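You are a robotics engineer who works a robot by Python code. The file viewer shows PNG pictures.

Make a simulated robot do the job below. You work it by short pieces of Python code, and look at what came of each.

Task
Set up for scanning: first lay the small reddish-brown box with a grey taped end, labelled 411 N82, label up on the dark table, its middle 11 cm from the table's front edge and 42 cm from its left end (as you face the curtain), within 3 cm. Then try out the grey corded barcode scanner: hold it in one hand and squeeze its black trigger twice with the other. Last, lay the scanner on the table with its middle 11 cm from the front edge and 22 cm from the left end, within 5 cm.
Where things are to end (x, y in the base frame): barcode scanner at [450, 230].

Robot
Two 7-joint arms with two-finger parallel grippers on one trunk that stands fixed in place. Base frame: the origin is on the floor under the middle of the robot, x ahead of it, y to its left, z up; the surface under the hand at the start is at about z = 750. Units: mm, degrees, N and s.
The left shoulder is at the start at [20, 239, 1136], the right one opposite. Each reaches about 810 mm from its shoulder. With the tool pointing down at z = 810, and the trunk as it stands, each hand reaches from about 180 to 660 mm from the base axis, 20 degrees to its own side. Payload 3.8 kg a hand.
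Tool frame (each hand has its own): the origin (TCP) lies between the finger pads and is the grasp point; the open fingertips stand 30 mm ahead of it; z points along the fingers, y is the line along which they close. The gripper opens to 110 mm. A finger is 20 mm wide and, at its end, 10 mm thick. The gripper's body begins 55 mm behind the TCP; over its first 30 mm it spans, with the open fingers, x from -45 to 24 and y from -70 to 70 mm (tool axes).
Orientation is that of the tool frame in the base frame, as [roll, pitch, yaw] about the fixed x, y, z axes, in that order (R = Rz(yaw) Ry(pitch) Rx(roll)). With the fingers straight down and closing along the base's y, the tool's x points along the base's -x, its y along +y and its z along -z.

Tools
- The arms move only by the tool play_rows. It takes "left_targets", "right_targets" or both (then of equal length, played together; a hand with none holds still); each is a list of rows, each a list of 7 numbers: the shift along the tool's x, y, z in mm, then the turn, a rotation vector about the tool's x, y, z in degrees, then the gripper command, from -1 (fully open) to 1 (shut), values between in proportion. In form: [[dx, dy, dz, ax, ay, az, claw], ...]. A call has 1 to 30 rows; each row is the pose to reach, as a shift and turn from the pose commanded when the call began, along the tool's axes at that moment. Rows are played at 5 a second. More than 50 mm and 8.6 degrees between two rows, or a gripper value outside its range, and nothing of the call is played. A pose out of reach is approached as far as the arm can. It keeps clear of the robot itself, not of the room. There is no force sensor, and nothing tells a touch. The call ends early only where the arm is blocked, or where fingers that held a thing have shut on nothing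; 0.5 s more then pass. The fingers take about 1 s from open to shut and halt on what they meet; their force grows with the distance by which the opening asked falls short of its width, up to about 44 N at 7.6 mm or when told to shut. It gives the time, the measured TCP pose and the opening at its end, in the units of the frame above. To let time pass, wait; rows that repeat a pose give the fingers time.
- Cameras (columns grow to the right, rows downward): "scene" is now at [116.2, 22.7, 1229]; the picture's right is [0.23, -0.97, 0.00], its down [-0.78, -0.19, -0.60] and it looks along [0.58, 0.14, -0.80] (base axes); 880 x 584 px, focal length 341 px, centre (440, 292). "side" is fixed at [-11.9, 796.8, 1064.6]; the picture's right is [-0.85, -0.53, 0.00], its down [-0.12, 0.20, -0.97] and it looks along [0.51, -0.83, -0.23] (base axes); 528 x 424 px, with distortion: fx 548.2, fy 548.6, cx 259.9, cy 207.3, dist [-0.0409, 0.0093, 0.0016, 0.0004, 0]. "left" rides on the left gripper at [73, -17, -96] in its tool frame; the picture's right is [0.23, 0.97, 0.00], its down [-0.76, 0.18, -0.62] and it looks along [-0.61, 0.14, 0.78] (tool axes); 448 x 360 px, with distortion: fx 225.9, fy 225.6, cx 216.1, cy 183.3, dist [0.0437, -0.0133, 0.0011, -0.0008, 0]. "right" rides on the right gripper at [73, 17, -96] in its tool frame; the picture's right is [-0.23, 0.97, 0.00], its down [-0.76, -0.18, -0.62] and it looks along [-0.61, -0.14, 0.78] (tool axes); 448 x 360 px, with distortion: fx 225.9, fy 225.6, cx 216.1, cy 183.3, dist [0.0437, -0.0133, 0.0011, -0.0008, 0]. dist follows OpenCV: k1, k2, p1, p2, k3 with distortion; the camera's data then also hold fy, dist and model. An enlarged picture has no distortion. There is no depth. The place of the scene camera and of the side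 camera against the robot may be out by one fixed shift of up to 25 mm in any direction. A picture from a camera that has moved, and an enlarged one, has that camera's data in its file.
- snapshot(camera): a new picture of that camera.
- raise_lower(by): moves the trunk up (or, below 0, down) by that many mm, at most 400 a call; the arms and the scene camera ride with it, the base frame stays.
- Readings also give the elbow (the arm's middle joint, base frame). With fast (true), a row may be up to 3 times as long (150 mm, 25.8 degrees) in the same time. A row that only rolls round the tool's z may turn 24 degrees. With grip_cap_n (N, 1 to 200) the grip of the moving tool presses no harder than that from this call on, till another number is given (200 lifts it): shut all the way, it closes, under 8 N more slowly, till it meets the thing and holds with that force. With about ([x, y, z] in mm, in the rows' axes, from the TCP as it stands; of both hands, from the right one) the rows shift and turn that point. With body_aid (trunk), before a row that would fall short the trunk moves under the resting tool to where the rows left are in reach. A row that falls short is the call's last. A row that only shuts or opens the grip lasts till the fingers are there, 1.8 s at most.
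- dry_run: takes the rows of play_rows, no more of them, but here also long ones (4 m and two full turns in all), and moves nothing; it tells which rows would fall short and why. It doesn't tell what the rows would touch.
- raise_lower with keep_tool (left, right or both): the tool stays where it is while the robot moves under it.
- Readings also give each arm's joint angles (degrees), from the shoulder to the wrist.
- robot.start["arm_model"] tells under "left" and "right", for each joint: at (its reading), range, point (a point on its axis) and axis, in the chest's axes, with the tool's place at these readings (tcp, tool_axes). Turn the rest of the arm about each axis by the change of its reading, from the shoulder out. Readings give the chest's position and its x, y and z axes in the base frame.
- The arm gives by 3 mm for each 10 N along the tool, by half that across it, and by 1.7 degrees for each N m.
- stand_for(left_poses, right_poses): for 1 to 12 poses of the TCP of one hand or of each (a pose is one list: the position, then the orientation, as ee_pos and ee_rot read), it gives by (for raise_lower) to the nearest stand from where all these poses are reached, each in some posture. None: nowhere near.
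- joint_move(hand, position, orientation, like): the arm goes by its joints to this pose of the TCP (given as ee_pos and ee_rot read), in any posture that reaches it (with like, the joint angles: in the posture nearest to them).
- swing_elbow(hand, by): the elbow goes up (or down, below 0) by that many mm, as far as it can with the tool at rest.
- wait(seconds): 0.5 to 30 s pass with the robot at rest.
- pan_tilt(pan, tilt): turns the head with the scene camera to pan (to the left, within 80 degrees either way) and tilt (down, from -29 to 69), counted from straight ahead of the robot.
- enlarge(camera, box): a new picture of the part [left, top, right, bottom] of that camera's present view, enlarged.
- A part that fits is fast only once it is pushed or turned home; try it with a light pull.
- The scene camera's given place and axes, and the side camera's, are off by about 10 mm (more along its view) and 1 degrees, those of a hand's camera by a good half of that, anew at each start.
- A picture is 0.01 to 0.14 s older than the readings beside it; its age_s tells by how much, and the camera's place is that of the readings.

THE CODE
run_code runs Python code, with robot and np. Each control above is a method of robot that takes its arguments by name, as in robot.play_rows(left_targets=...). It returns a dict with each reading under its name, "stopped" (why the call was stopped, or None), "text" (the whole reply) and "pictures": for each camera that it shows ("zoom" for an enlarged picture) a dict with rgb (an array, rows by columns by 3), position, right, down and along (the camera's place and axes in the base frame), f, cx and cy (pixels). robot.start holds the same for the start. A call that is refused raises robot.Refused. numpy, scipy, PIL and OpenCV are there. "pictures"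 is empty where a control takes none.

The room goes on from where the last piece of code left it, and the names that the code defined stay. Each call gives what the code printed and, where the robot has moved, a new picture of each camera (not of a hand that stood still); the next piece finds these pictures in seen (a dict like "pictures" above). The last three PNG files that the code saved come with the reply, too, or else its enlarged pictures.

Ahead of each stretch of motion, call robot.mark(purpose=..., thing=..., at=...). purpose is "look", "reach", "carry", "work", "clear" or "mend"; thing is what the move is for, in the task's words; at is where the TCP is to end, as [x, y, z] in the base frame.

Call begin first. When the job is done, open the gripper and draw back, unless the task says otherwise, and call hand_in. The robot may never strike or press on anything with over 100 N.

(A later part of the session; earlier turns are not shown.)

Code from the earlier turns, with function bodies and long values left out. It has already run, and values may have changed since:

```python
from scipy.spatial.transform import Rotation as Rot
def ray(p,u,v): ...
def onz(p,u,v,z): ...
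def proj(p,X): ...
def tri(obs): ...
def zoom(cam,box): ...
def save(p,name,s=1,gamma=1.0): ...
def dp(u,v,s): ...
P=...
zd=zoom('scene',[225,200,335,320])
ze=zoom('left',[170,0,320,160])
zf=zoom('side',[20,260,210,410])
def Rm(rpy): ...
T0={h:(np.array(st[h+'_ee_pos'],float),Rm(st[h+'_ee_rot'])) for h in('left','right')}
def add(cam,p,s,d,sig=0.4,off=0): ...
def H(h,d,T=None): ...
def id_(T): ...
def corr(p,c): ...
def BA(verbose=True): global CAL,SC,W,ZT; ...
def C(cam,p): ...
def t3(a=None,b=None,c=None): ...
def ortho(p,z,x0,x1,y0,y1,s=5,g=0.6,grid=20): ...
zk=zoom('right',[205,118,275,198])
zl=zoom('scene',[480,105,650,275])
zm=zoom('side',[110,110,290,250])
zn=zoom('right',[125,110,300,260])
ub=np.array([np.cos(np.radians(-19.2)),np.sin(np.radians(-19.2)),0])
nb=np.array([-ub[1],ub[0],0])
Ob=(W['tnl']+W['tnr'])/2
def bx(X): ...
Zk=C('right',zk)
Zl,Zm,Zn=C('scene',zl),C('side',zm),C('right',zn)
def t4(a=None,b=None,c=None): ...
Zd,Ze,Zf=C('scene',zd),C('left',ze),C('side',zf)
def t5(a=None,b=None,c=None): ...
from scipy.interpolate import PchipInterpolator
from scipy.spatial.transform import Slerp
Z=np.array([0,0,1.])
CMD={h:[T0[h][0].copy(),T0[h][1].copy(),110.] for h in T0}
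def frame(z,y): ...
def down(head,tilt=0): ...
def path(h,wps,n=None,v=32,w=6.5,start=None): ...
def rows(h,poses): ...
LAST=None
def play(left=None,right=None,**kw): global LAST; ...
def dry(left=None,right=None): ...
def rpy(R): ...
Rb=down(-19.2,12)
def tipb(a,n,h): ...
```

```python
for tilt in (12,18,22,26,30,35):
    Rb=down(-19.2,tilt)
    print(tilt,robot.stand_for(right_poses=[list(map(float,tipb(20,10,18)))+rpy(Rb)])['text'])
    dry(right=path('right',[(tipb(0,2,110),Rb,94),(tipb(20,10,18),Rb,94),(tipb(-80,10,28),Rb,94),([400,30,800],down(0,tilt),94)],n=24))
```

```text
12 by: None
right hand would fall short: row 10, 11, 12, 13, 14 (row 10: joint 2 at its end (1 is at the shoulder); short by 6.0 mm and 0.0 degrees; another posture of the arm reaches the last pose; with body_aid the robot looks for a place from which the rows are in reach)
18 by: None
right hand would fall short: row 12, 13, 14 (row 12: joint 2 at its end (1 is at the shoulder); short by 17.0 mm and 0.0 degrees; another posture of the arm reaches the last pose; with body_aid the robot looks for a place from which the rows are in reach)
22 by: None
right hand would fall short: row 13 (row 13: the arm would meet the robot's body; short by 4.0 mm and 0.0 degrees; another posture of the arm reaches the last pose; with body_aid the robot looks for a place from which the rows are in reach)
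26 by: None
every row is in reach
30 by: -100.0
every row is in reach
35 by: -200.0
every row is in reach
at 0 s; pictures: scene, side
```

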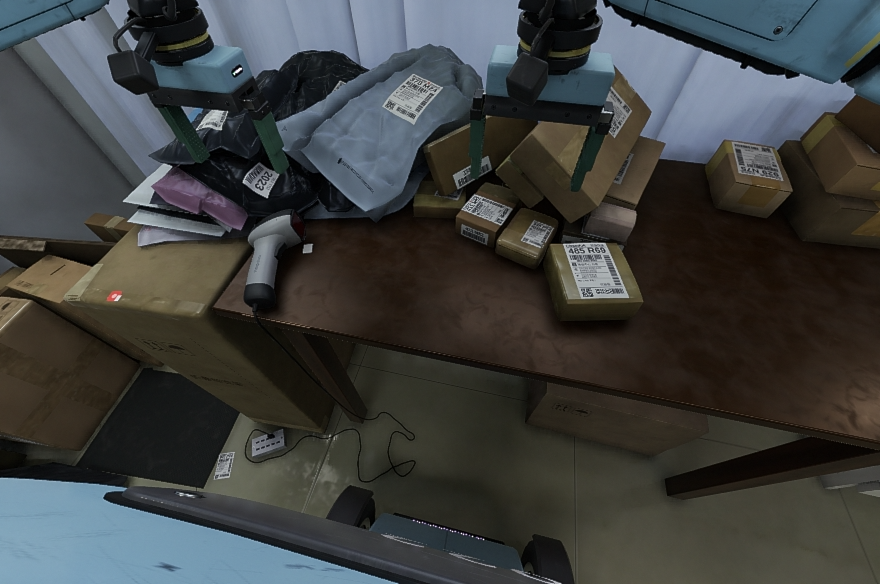

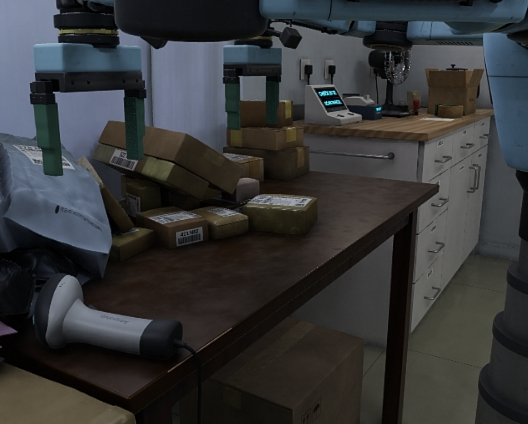

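```python
Rb=down(-19.2,30)
goal=tipb(18.7,2.5,64)
pp=path('right',[(tipb(-2,2.5,112),down(-17,27),94),(goal,Rb,94)],v=28,w=5.5)
print(len(pp));dry(right=pp)
robot.mark(purpose='reach',thing='small reddish-brown box labelled 411 N82',at=[float(x) for x in tipb(18.7,5,19)])
r=play(right=pp)
print(r['chest position'])
za2=zoom('scene',[430,150,580,270]);zb2=zoom('right',[60,80,400,300]);zc2=zoom('side',[130,160,250,255])
save(za2,'a.png',1.5,0.6);save(zb2,'b.png',3,0.6);save(zc2,'c.png',2,0.6)
```

```text
9
every row is in reach
right cmd [590.6  50.  840. ] meas [591.5, 48.6, 839.7] roterr [-0.1 -0.  -0. ] w 94.7 q [79.7, -10.5, -101.3, 47.1, -122.1, 72.0, -93.6] elbow [327.0, -150.9, 1075.0]
t 2.2 stopped None
[1.0, -0.5, 1135.5]
at 2 s; pictures: scene, right, side, a.png, b.png, c.png
```

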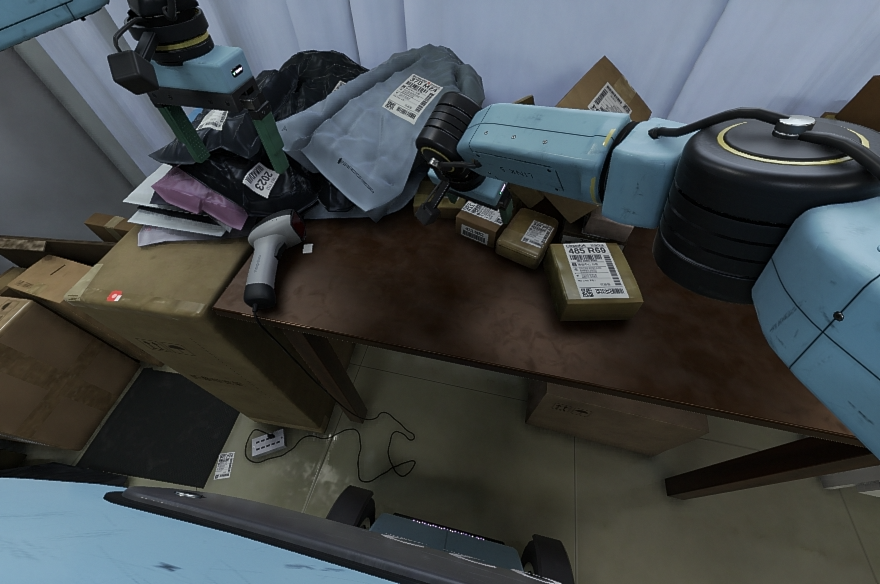

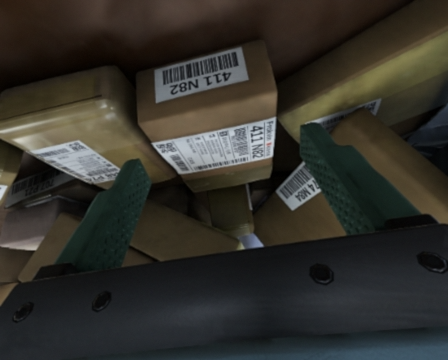

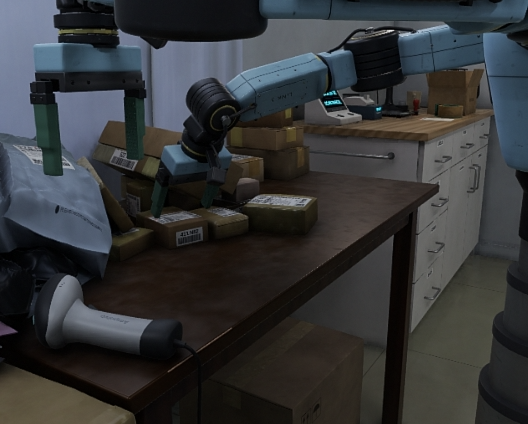

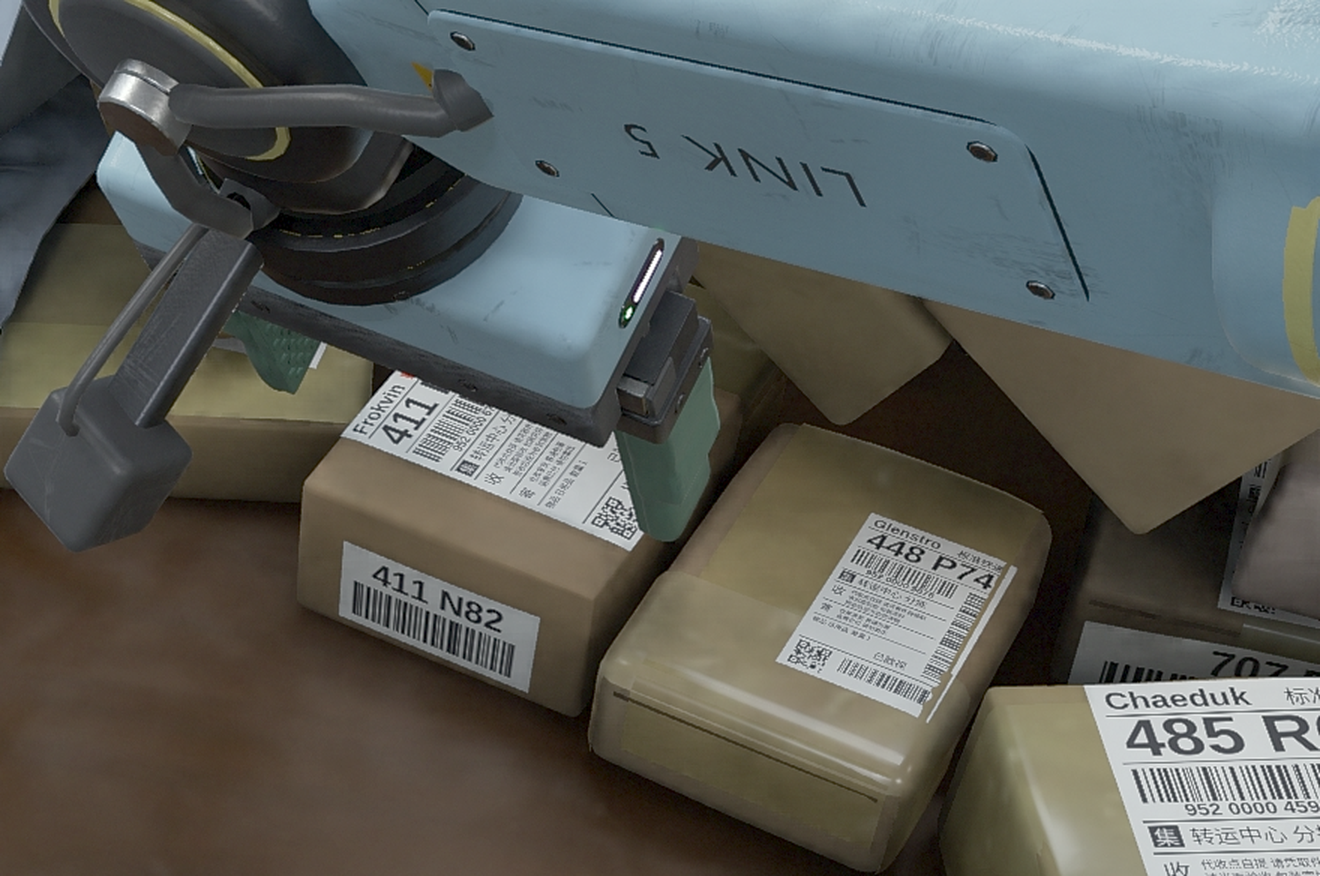

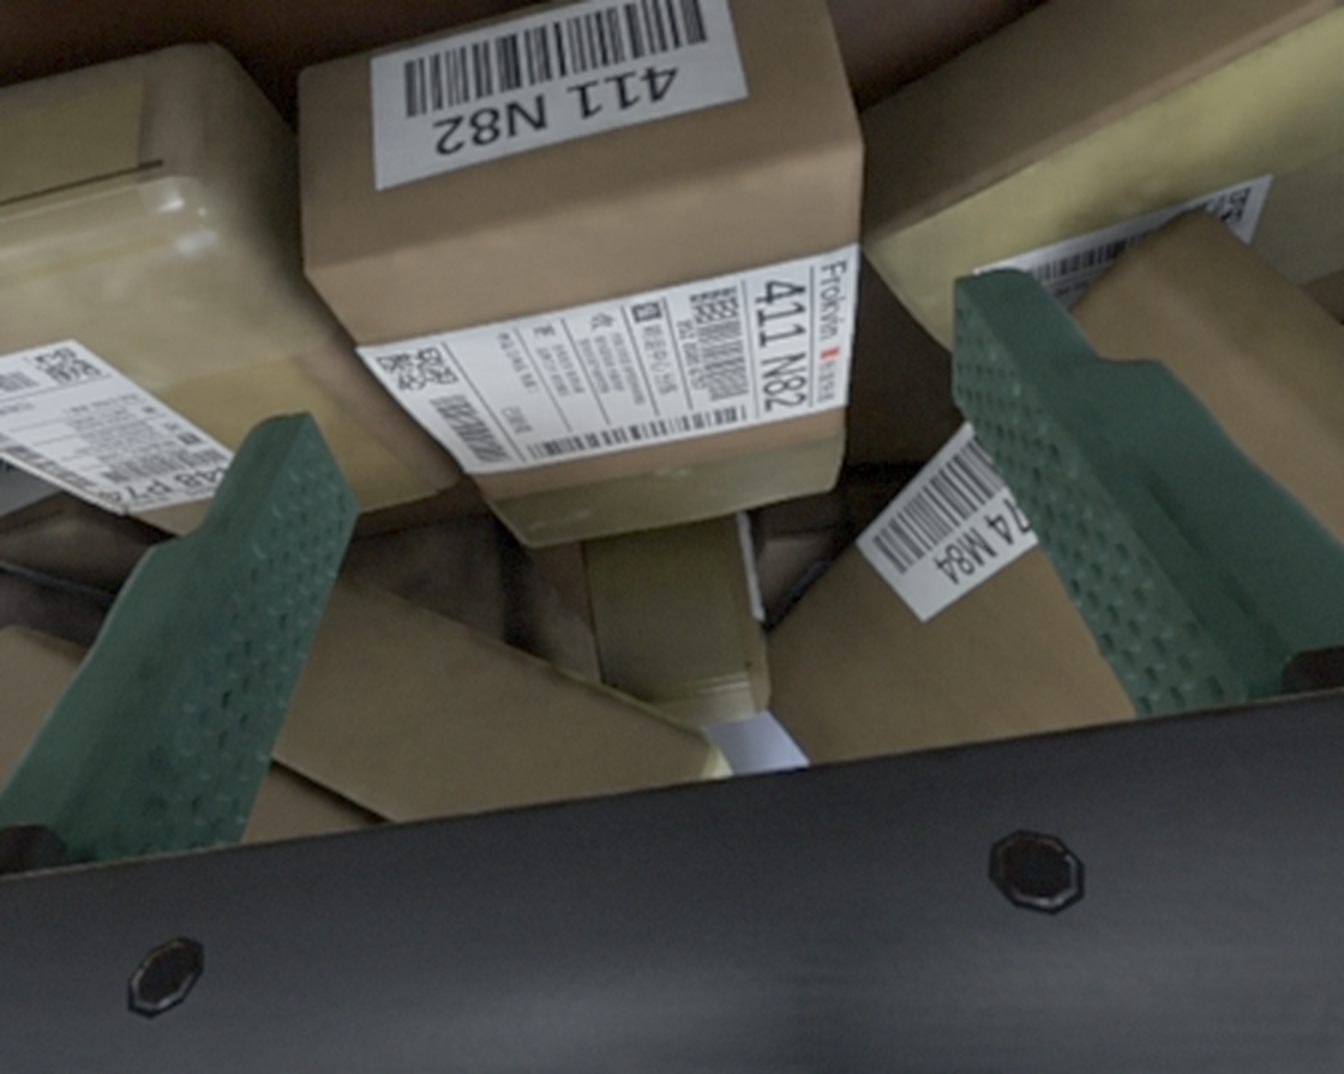

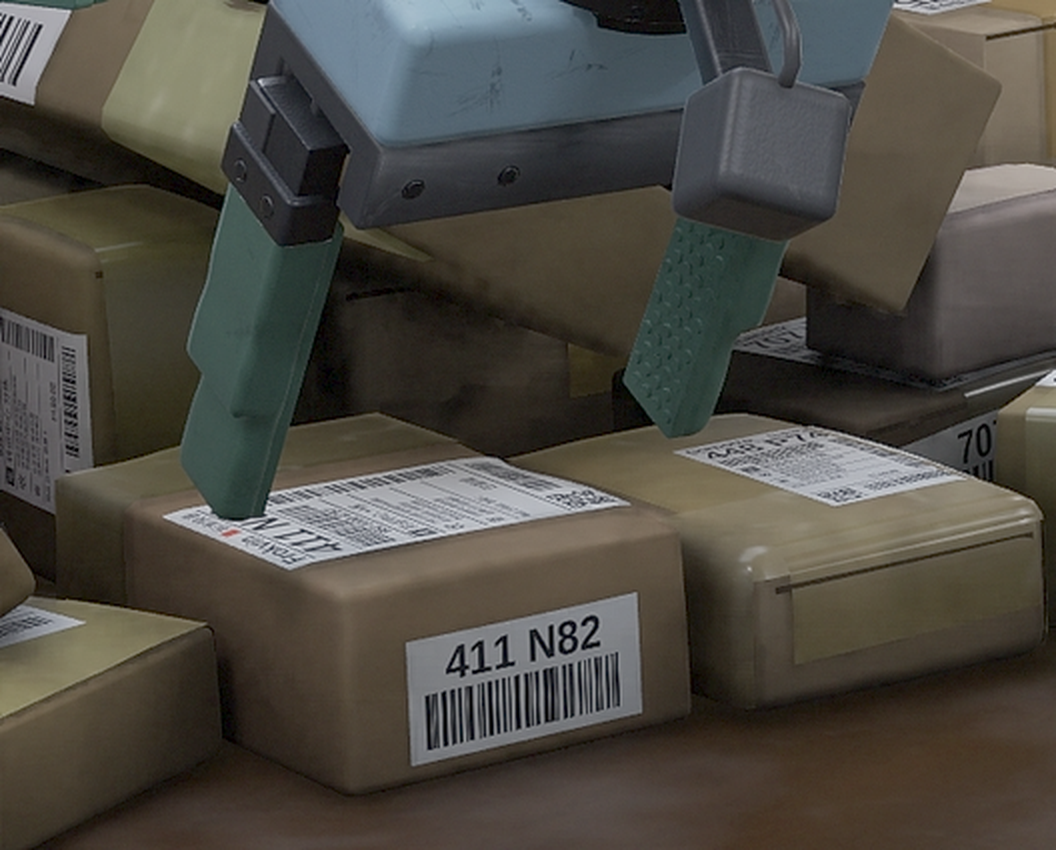

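```python
Za2,Zb2,Zc2=C('scene',za2),C('right',zb2),C('side',zc2)
def t6(A,a,B,b,Cc,c,s=(1.5,3,2)):
    o=[]
    if a:o.append((A,*dp(*a,s[0])))
    if b:o.append((B,*dp(*b,s[1])))
    if c:o.append((Cc,*dp(*c,s[2])))
    X,e=tri(o);return X,e
for nm,a,b,c in [('mn',(640,531),(309,412),(668,438)),('pn',(294,394),(954,279),(265,517)),('mf',None,(358,512),(622,380)),('yel',None,(872,240),(212,628))]:
    X,e=t6(Za2,a,Zb2,b,Zc2,c);print(nm,bx(X),e)
p=np.array(r['right_ee_pos']);R=Rm(r['right_ee_rot'])
print('from meas',bx(p+R@[10,-47.3,30]),bx(p+R@[10,47.3,30]))
print('from cmd',bx(goal+Rb@[10,-47,30]),bx(goal+Rb@[10,47,30]))
for k,uv in dict(L1=(858,244),L2=(848,405),L3=(467,474),L4=(357,348),F1=(747,95),F2=(376,190),F3=(372,58)).items():
    print(k,((proj(Zb2,W[k])[0]+.5)*3-.5-uv).round(1),'px/mm',round(3*Zb2['f']/((W[k]-Zb2['position'])@Zb2['along']),1))
print('448 tape corner',[ (bx(X),e) for X,e in [t6(Za2,(668,569),Zb2,(338,342),None,None)]])
```

```text
mn [ 11.3 -45.5  58.3] [0.4, 0.7, 0.5]
pn [ 9.7 51.4 58.9] [0.7, 0.8, 0.6]
mf [ 27.3 -44.8  68.7] [0.4, 0.4]
yel [37.7 49.3 29.1] [0.4, 0.4]
from meas [ 11.4 -45.7  58.6] [11.3 48.9 58.8]
from cmd [ 10.  -44.5  59. ] [10.  49.5 59. ]
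L1 [-7.   3.4] px/mm 6.4
L2 [-11.3   1.7] px/mm 4.8
L3 [-4.5 -0. ] px/mm 4.5
L4 [-4.8  3.3] px/mm 5.9
F1 [-9.3  6.2] px/mm 7.1
F2 [-6.8  2.9] px/mm 6.6
F3 [-5.4  4.6] px/mm 6.2
448 tape corner [(array([ 29. , -49. ,  33.3]), [0.2, 0.2])]
at 2 s; pictures: none, as the robot has not moved
```

```python
robot.mark(purpose='reach',thing='small reddish-brown box labelled 411 N82',at=[float(x) for x in tipb(18,15,44.3)])
pp=[[tipb(a,n,h),Rb,94] for a,n,h in[(18.3,3,57),(18,3.2,49),(18,3.5,44.6),(18,6,44.3),(18,10,44.3),(18,13.5,44.3),(18,15,44.3)]]
r=play(right=pp)
def look3(sb,rb,cb,hand='right',g=0.6):
    global A,B,Cc
    a,b,c=zoom('scene',sb),zoom(hand,rb),zoom('side',cb)
    save(a,'a.png',1.5,g);save(b,'b.png',3,g);save(c,'c.png',2,g)
    A,B,Cc=C('scene',a),C(hand,b),C('side',c)
look3([430,150,580,270],[60,60,400,280],[130,160,250,255])
```

```text
right cmd [594.1  62.  820.3] meas [594.3, 57.3, 820.8] roterr [1.  0.2 0.3] w 94.0 q [76.9, -16.1, -101.9, 36.3, -121.8, 69.7, -96.8] elbow [313.5, -123.8, 1062.9]
t 4.2 stopped None
at 4 s; pictures: scene, right, side, a.png, b.png, c.png
```

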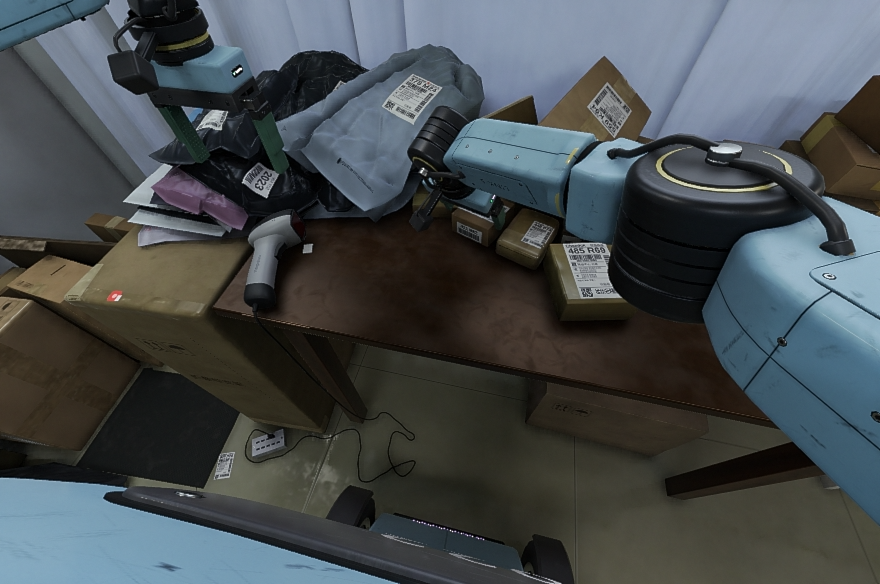

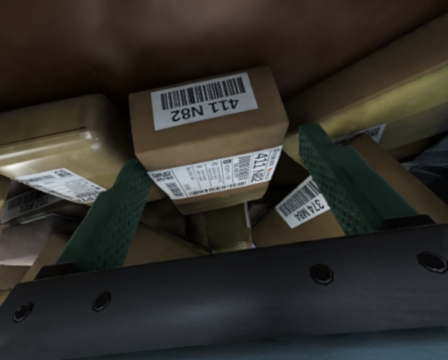

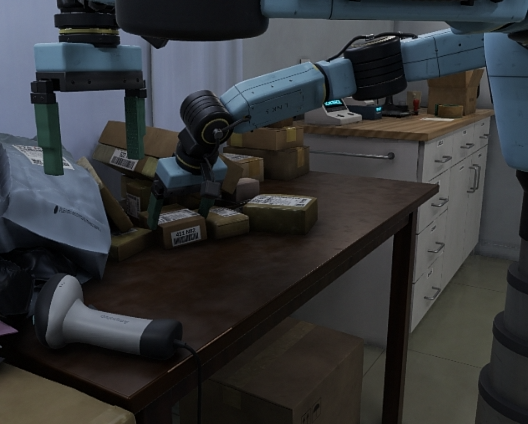

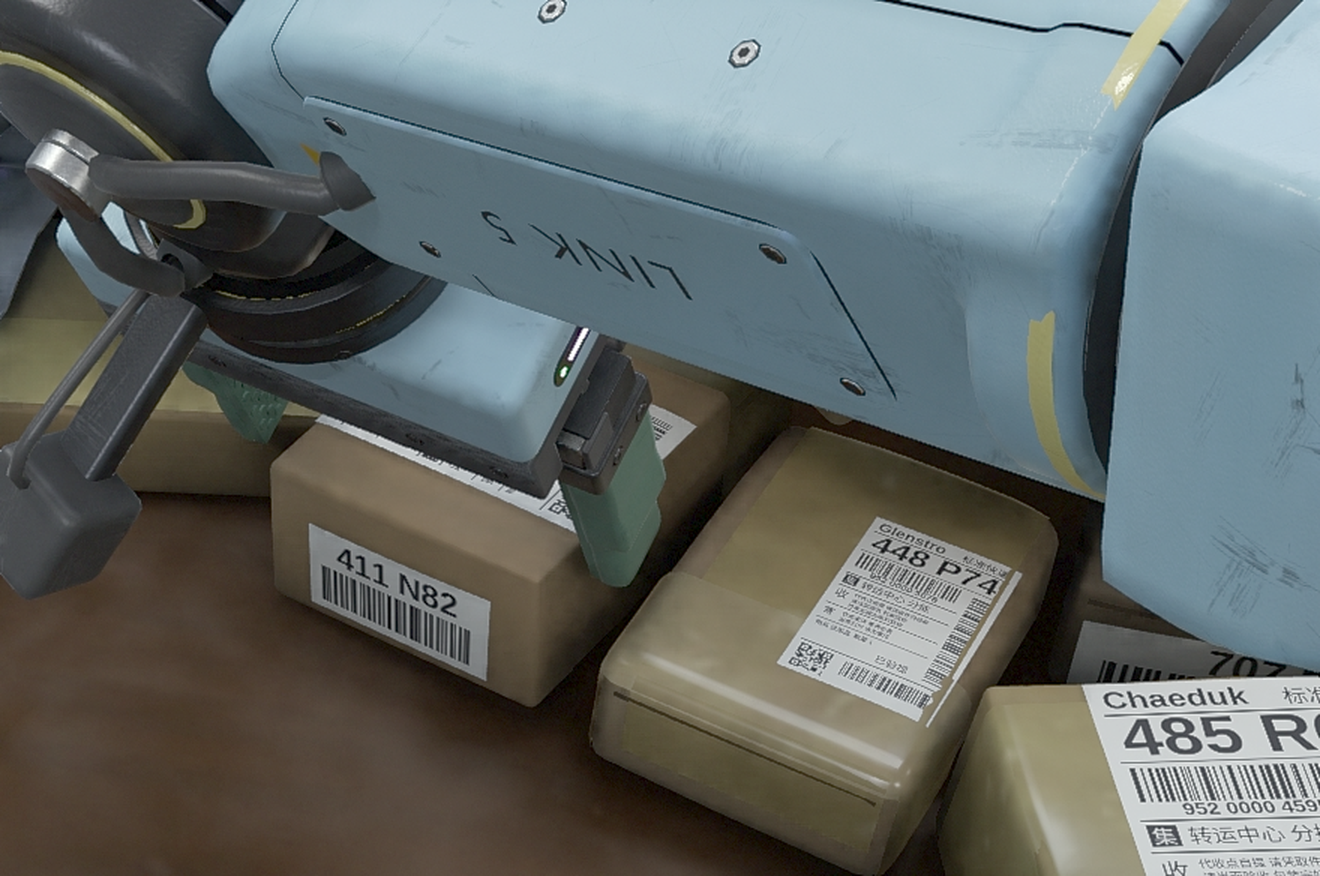

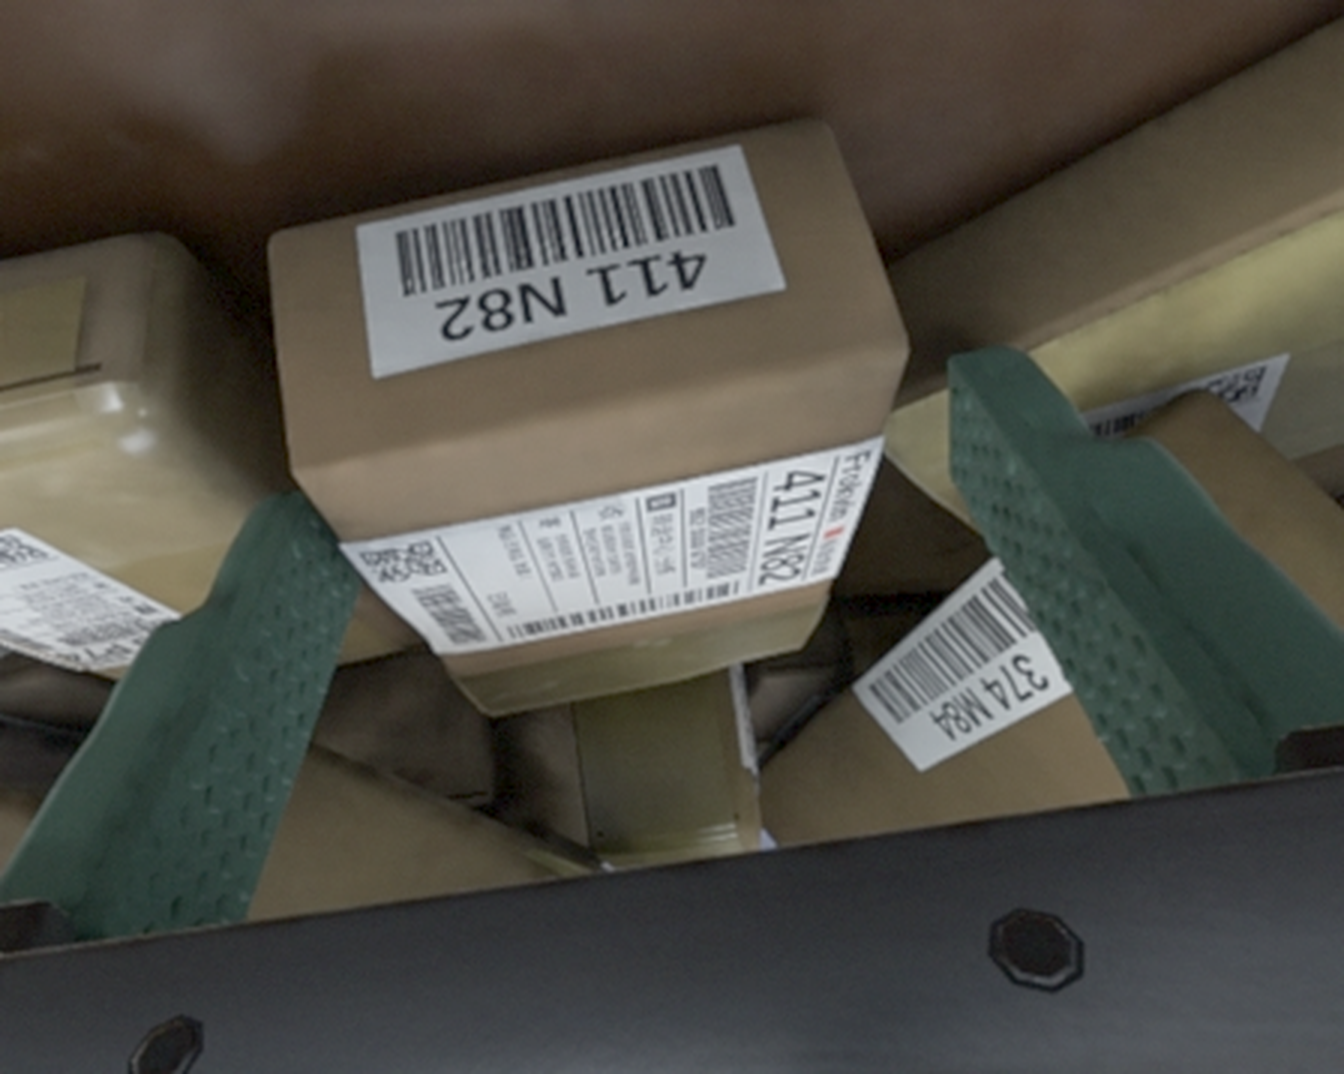

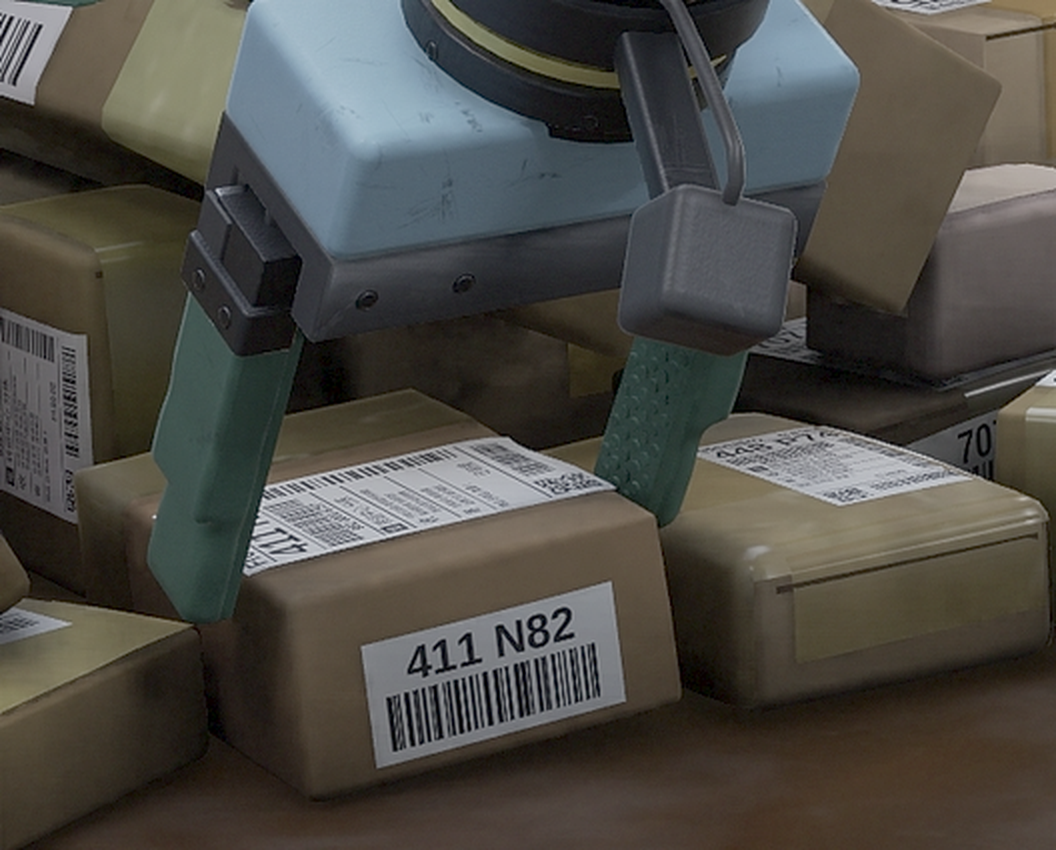

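```python
for nm,a,b,c in [('F1',(309,523),(786,289),(360,646)),('F2',(490,601),(374,379),(611,581)),('F3',(487,681),(356,226),(625,700)),('F4',(311,600),(739,146),(377,768)),('tnr',(537,582),(295,470),(655,515)),('tnl',(272,463),(908,352),(285,612)),('bnr',(533,706),(270,236),(680,697)),('bnl',(276,586),(822,120),(315,800)),('L4',None,(340,543),(617,488)),('L3',(696,426),(437,655),(508,437)),('tfr',None,(490,716),(414,390)),('pn',(266,444),(949,356),(232,619)),('448slit',(612,692),(100,367),(777,590))]:
    X,e=t6(A,a,B,b,Cc,c);print(nm,bx(X),e)
print('yellow',bx(onz(Cc,*dp(206,748,2),750)),bx(onz(Cc,*dp(197,630,2),777)),[bx(onz(B,*dp(*uv,3),750.5)) for uv in[(890,262),(1000,208),(1100,152)]],[bx(onz(B,*dp(*uv,3),777)) for uv in[(895,412),(1030,355),(1100,320)]])
print('448 side',[bx(onz(A,*dp(*uv,1.5),781)) for uv in[(603,660),(662,577),(720,505),(772,440)]])
p=np.array(r['right_ee_pos']);R=Rm(r['right_ee_rot'])
print('from meas',bx(p+R@[10,-47,30]),bx(p+R@[10,47,30]))
```

```text
F1 [-2.1 37.7 32.4] [0.6, 1.1, 0.5]
F2 [ -8.1 -17.9  37.3] [0.6, 1.2, 0.7]
F3 [ -8.9 -20.2  11.1] [0.6, 0.9, 0.3]
F4 [-2.8 35.6  6.6] [0.6, 1.0, 0.6]
tnr [ -7.7 -29.2  49. ] [0.5, 1.0, 0.5]
tnl [ 2.9 51.9 41.9] [0.5, 1.6, 1.4]
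bnr [ -8.9 -33.6   9.1] [0.6, 0.8, 0.4]
bnl [ 0.7 48.3  1.9] [0.5, 0.9, 1.0]
L4 [ 13.9 -33.9  49.5] [0.6, 0.6]
L3 [ 63.3 -38.2  50.6] [0.5, 1.2, 0.8]
tfr [109.5 -42.5  51.9] [0.8, 0.8]
pn [11.2 58.8 39.2] [0.3, 0.9, 0.7]
448slit [-13.4 -55.4  29.7] [0.6, 1.2, 0.7]
yellow [47.4 46.6  0. ] [43.5 49.4 27. ] [array([38.1, 61.1,  0.5]), array([30.4, 79. ,  0.5]), array([22.6, 93.2,  0.5])] [array([45.8, 56.9, 27. ]), array([36. , 78.1, 27. ]), array([29.9, 87.5, 27. ])]
448 side [array([ -6.7, -48.9,  31. ]), array([ 27.9, -48.6,  31. ]), array([ 60.4, -49.8,  31. ]), array([ 91.1, -50.9,  31. ])]
from meas [ 10.4 -36.9  40.4] [11.6 57.1 39.2]
at 4 s; pictures: none, as the robot has not moved
```

```python
def bp(a,n,h,yaw,w):
    R=down(yaw,30);return [Ob+ub*a+nb*n+Z*h-30*R[:,2],R,w]
pp=[bp(*x) for x in[(17.5,13.2,39.5,-19.5,94),(17,11.8,33.5,-20.5,94),(16.5,10.7,27,-22,94),(16,10,21,-23.5,94),(16,9.7,18,-24.5,94)]]
robot.mark(purpose='reach',thing='small reddish-brown box labelled 411 N82',at=[float(x) for x in pp[-1][0]])
r=play(right=pp)
look3([430,150,580,270],[60,60,400,280],[130,170,250,265])
```

```text
right cmd [591.   58.9 794. ] meas [589.8, 58.8, 794.3] roterr [ 0.1  0.3 -0. ] w 92.9 q [73.4, -20.1, -102.7, 27.8, -122.4, 67.6, -95.0] elbow [301.2, -101.6, 1043.1]
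t 5.6 stopped None
at 6 s; pictures: scene, right, side, a.png, b.png, c.png
```

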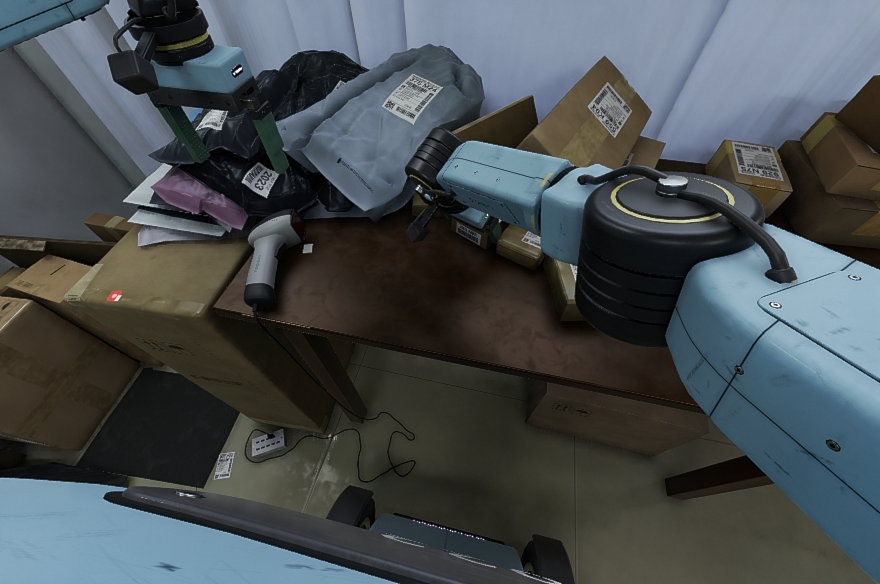

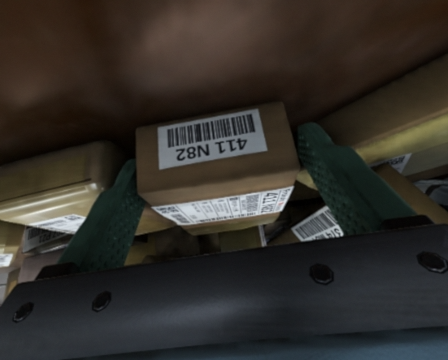

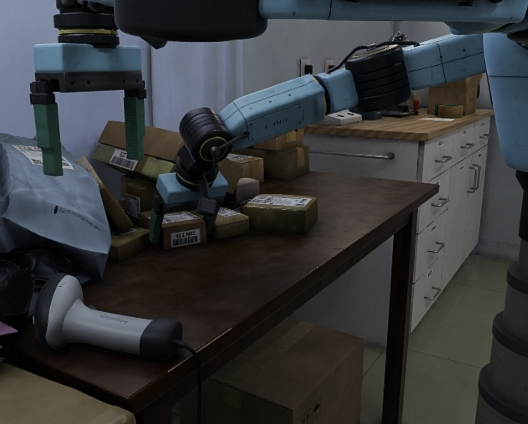

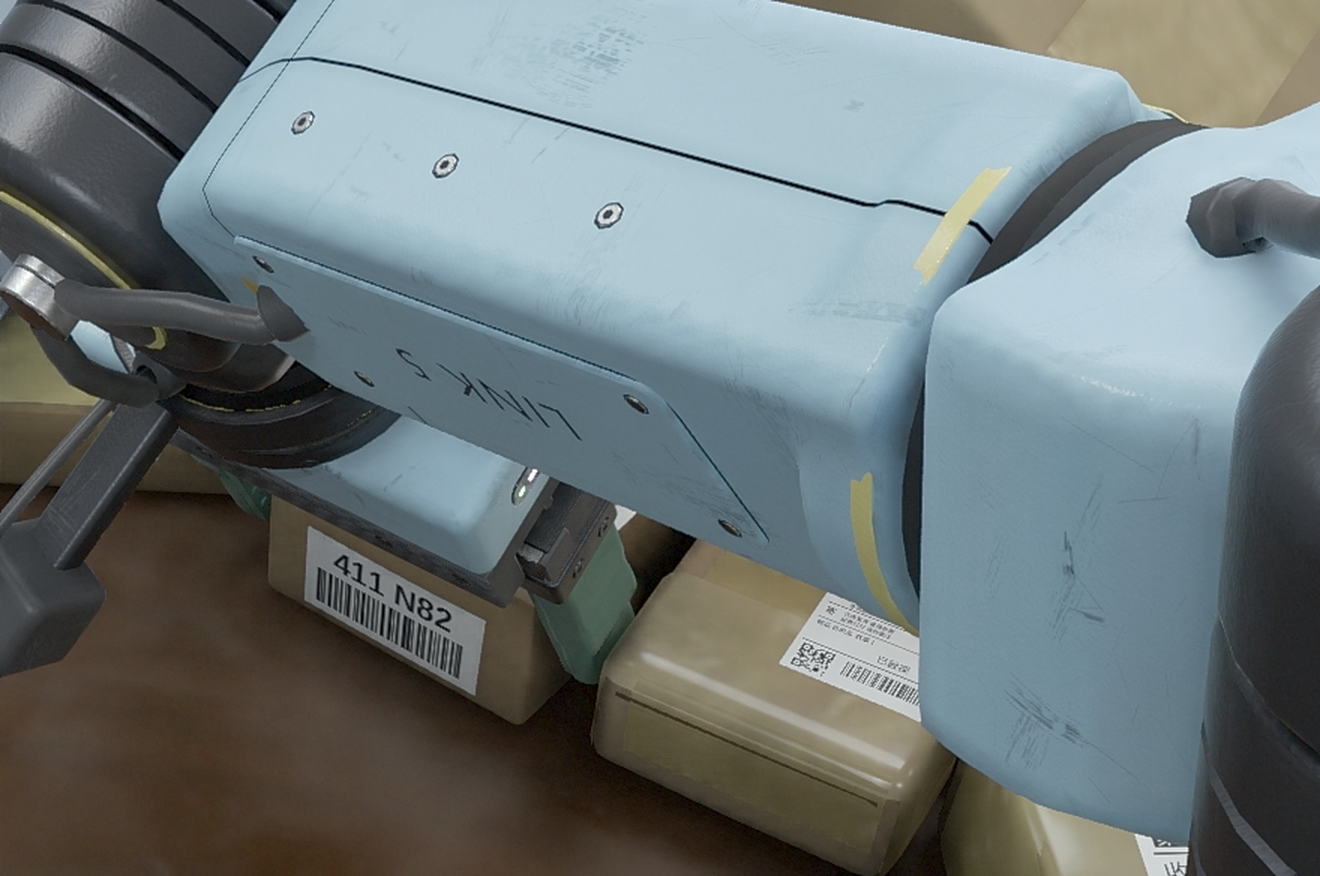

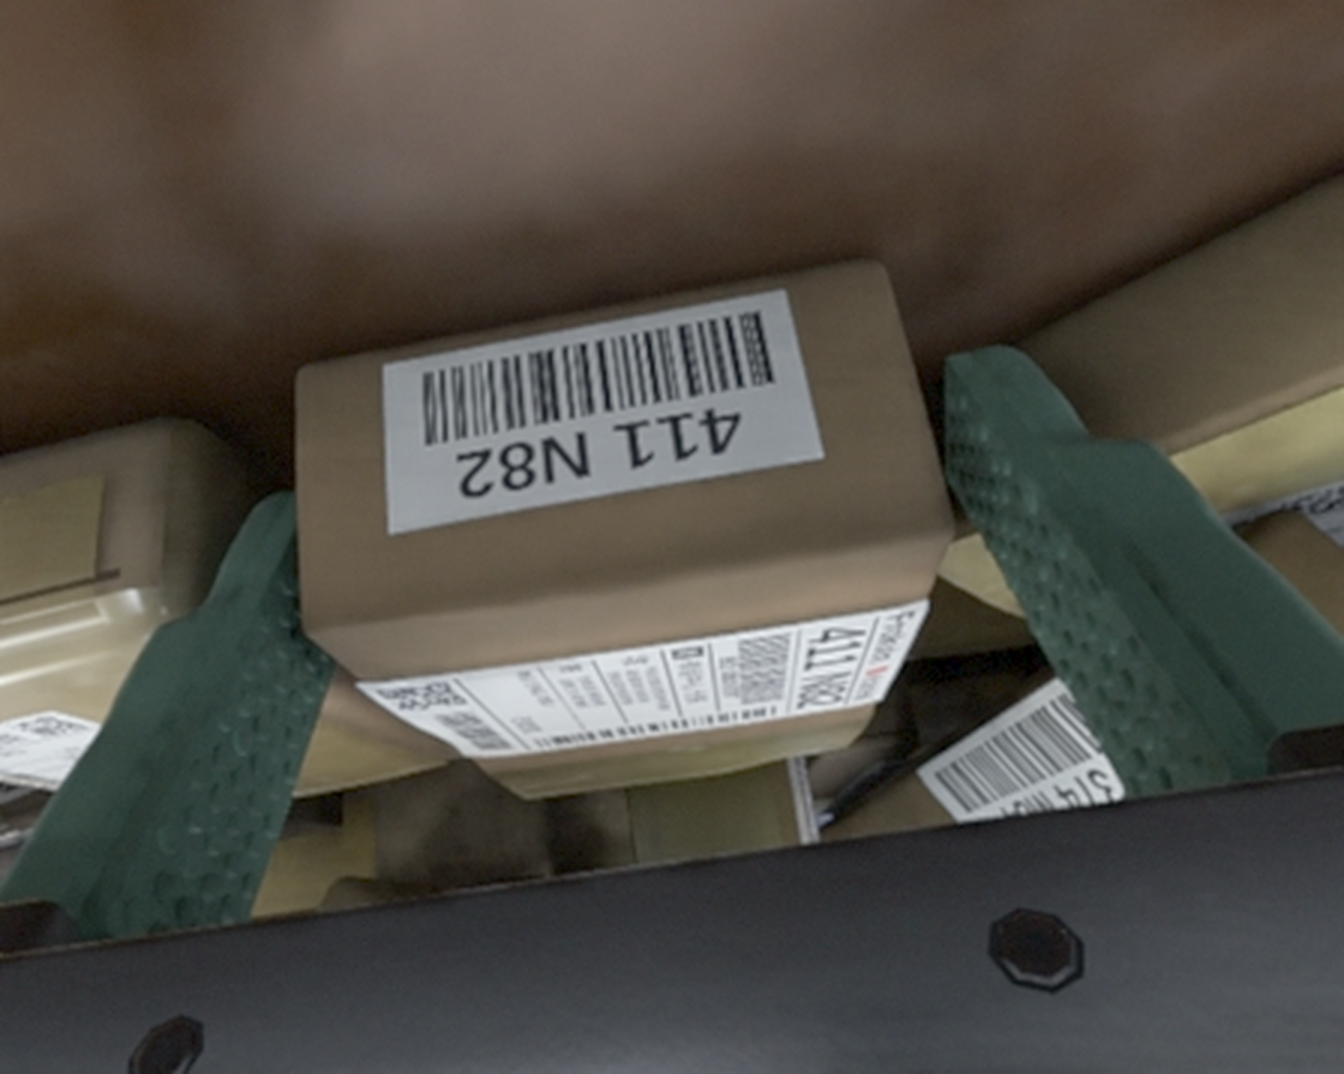

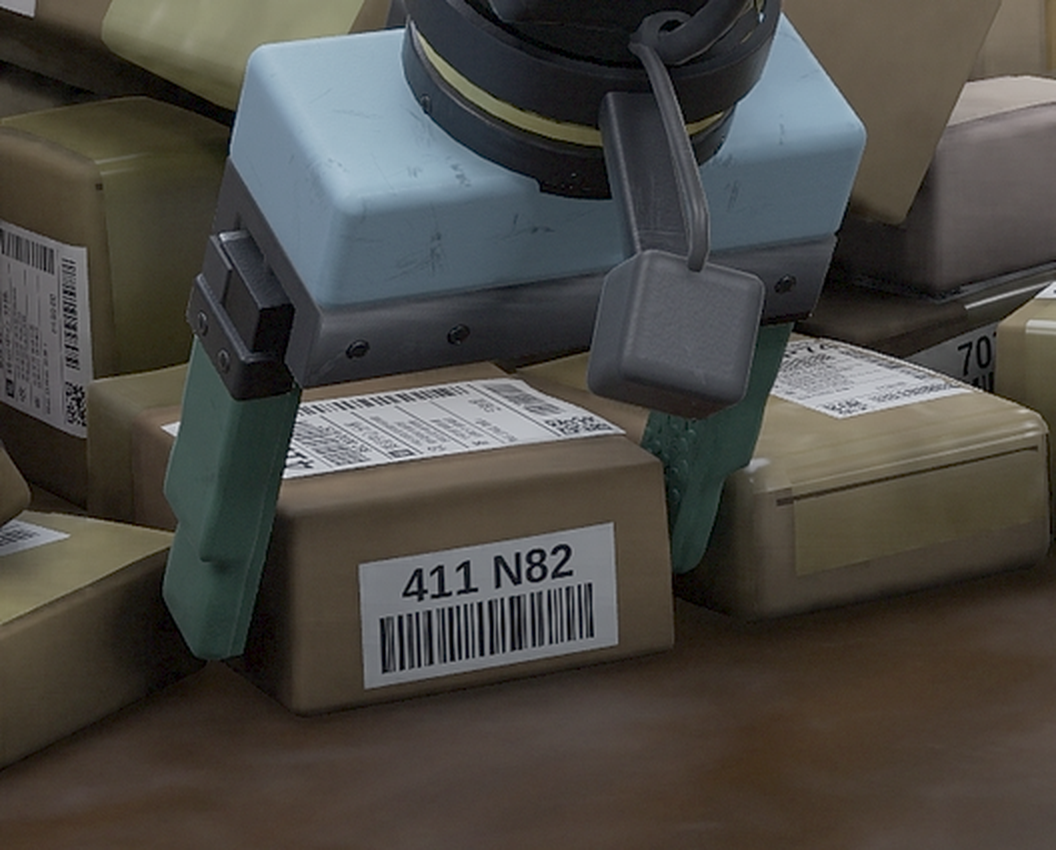

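```python
Q={}
for nm,a,b,c in [('F1',(307,526),(824,458),(359,565)),('F2',(485,620),(389,535),(613,522)),('F3',(475,697),(383,364),(618,644)),('F4',(304,601),(786,290),(365,690)),('L4',None,(356,684),(627,431)),('L3',None,(466,757),(519,379))]:
    X,e=t6(A,a,B,b,Cc,c);Q[nm]=X;print(nm,bx(X),e)
def fitbox(Q):
    a=np.array([W[k] for k in Q]);b=np.array([Q[k] for k in Q])
    Rr,_=Rot.align_vectors(b-b.mean(0),a-a.mean(0))
    c=Rr.apply(Ob+ub*60+Z*21.5-a.mean(0))+b.mean(0)
    return c,Rr
cb,Rr=fitbox(Q);print(cb,Rr.as_euler('xyz',degrees=True))
hd=-19.2+Rr.as_euler('xyz',degrees=True)[2]
u2=np.array([np.cos(np.radians(hd)),np.sin(np.radians(hd)),0]);n2=np.cross(Z,u2)
tip=np.array(r['right_ee_pos'])+30*Rm(r['right_ee_rot'])[:,2]
print(hd,(tip-cb)@u2,(tip-cb)@n2)
```

```text
F1 [-3.1 38.3 31.5] [0.4, 0.8, 0.5]
F2 [ -9.7 -17.2  31.5] [0.3, 0.8, 0.5]
F3 [-10.3 -17.3   5. ] [0.6, 0.8, 0.2]
F4 [-2.9 38.3  5.1] [0.5, 1.0, 0.5]
L4 [  6.1 -31.2  44.9] [0.5, 0.5]
L3 [ 57.3 -37.5  44.8] [0.3, 0.3]
[638.48931245  33.18074497 773.62287055] [-1.29380908 -1.59867289 -8.70977666]
-27.909776657478247 -40.17739091682839 0.6806271565566203
at 6 s; pictures: none, as the robot has not moved
```

```python
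g=bp(16,9,18,-26,0)
r=play(right=[[g[0],g[1],84],g,g],grip_cap_n=30)
c0=np.array([638.7,33.7,771.5]);G=[g[0].copy(),g[1].copy()]
def boxpose(x,y,lift,yaw,w=0):
    Rz=Rot.from_euler('z',yaw+26,degrees=True).as_matrix()
    return [np.array([x,y,771.5+lift])+Rz@(G[0]-c0),Rz@G[1],w]
full=path('right',[boxpose(612,45.8,4,-25.5),boxpose(583.5,57,8,-24),boxpose(525,70,18,-16),boxpose(470,47,18,-5),boxpose(451,31,9,0)],v=17)
print(len(full));dry(right=full)
if 76<r['right_width']<87:
    robot.mark(purpose='carry',thing='small reddish-brown box labelled 411 N82',at=[float(x) for x in boxpose(450,31,0,0)[0]])
    r=play(right=full)
    look3([380,200,580,335],[60,60,400,280],[180,190,330,310])
```

```text
right cmd [590.9  58.6 794. ] meas [590.7, 57.2, 792.7] roterr [0.3 0.2 0.3] w 86.1 q [72.9, -22.0, -102.7, 23.9, -122.2, 67.8, -95.1] elbow [294.3, -91.6, 1044.5]
t 6.5 stopped None
14
every row is in reach
right cmd [397.1  32.5 803. ] meas [395.9, 32.6, 802.3] roterr [-0.2  0.3  0.1] w 86.1 q [80.2, 6.4, -111.2, 104.8, -135.3, 80.0, -69.6] elbow [338.2, -249.7, 1073.9]
t 9.6 stopped None
at 10 s; pictures: scene, right, side, a.png, b.png, c.png
```

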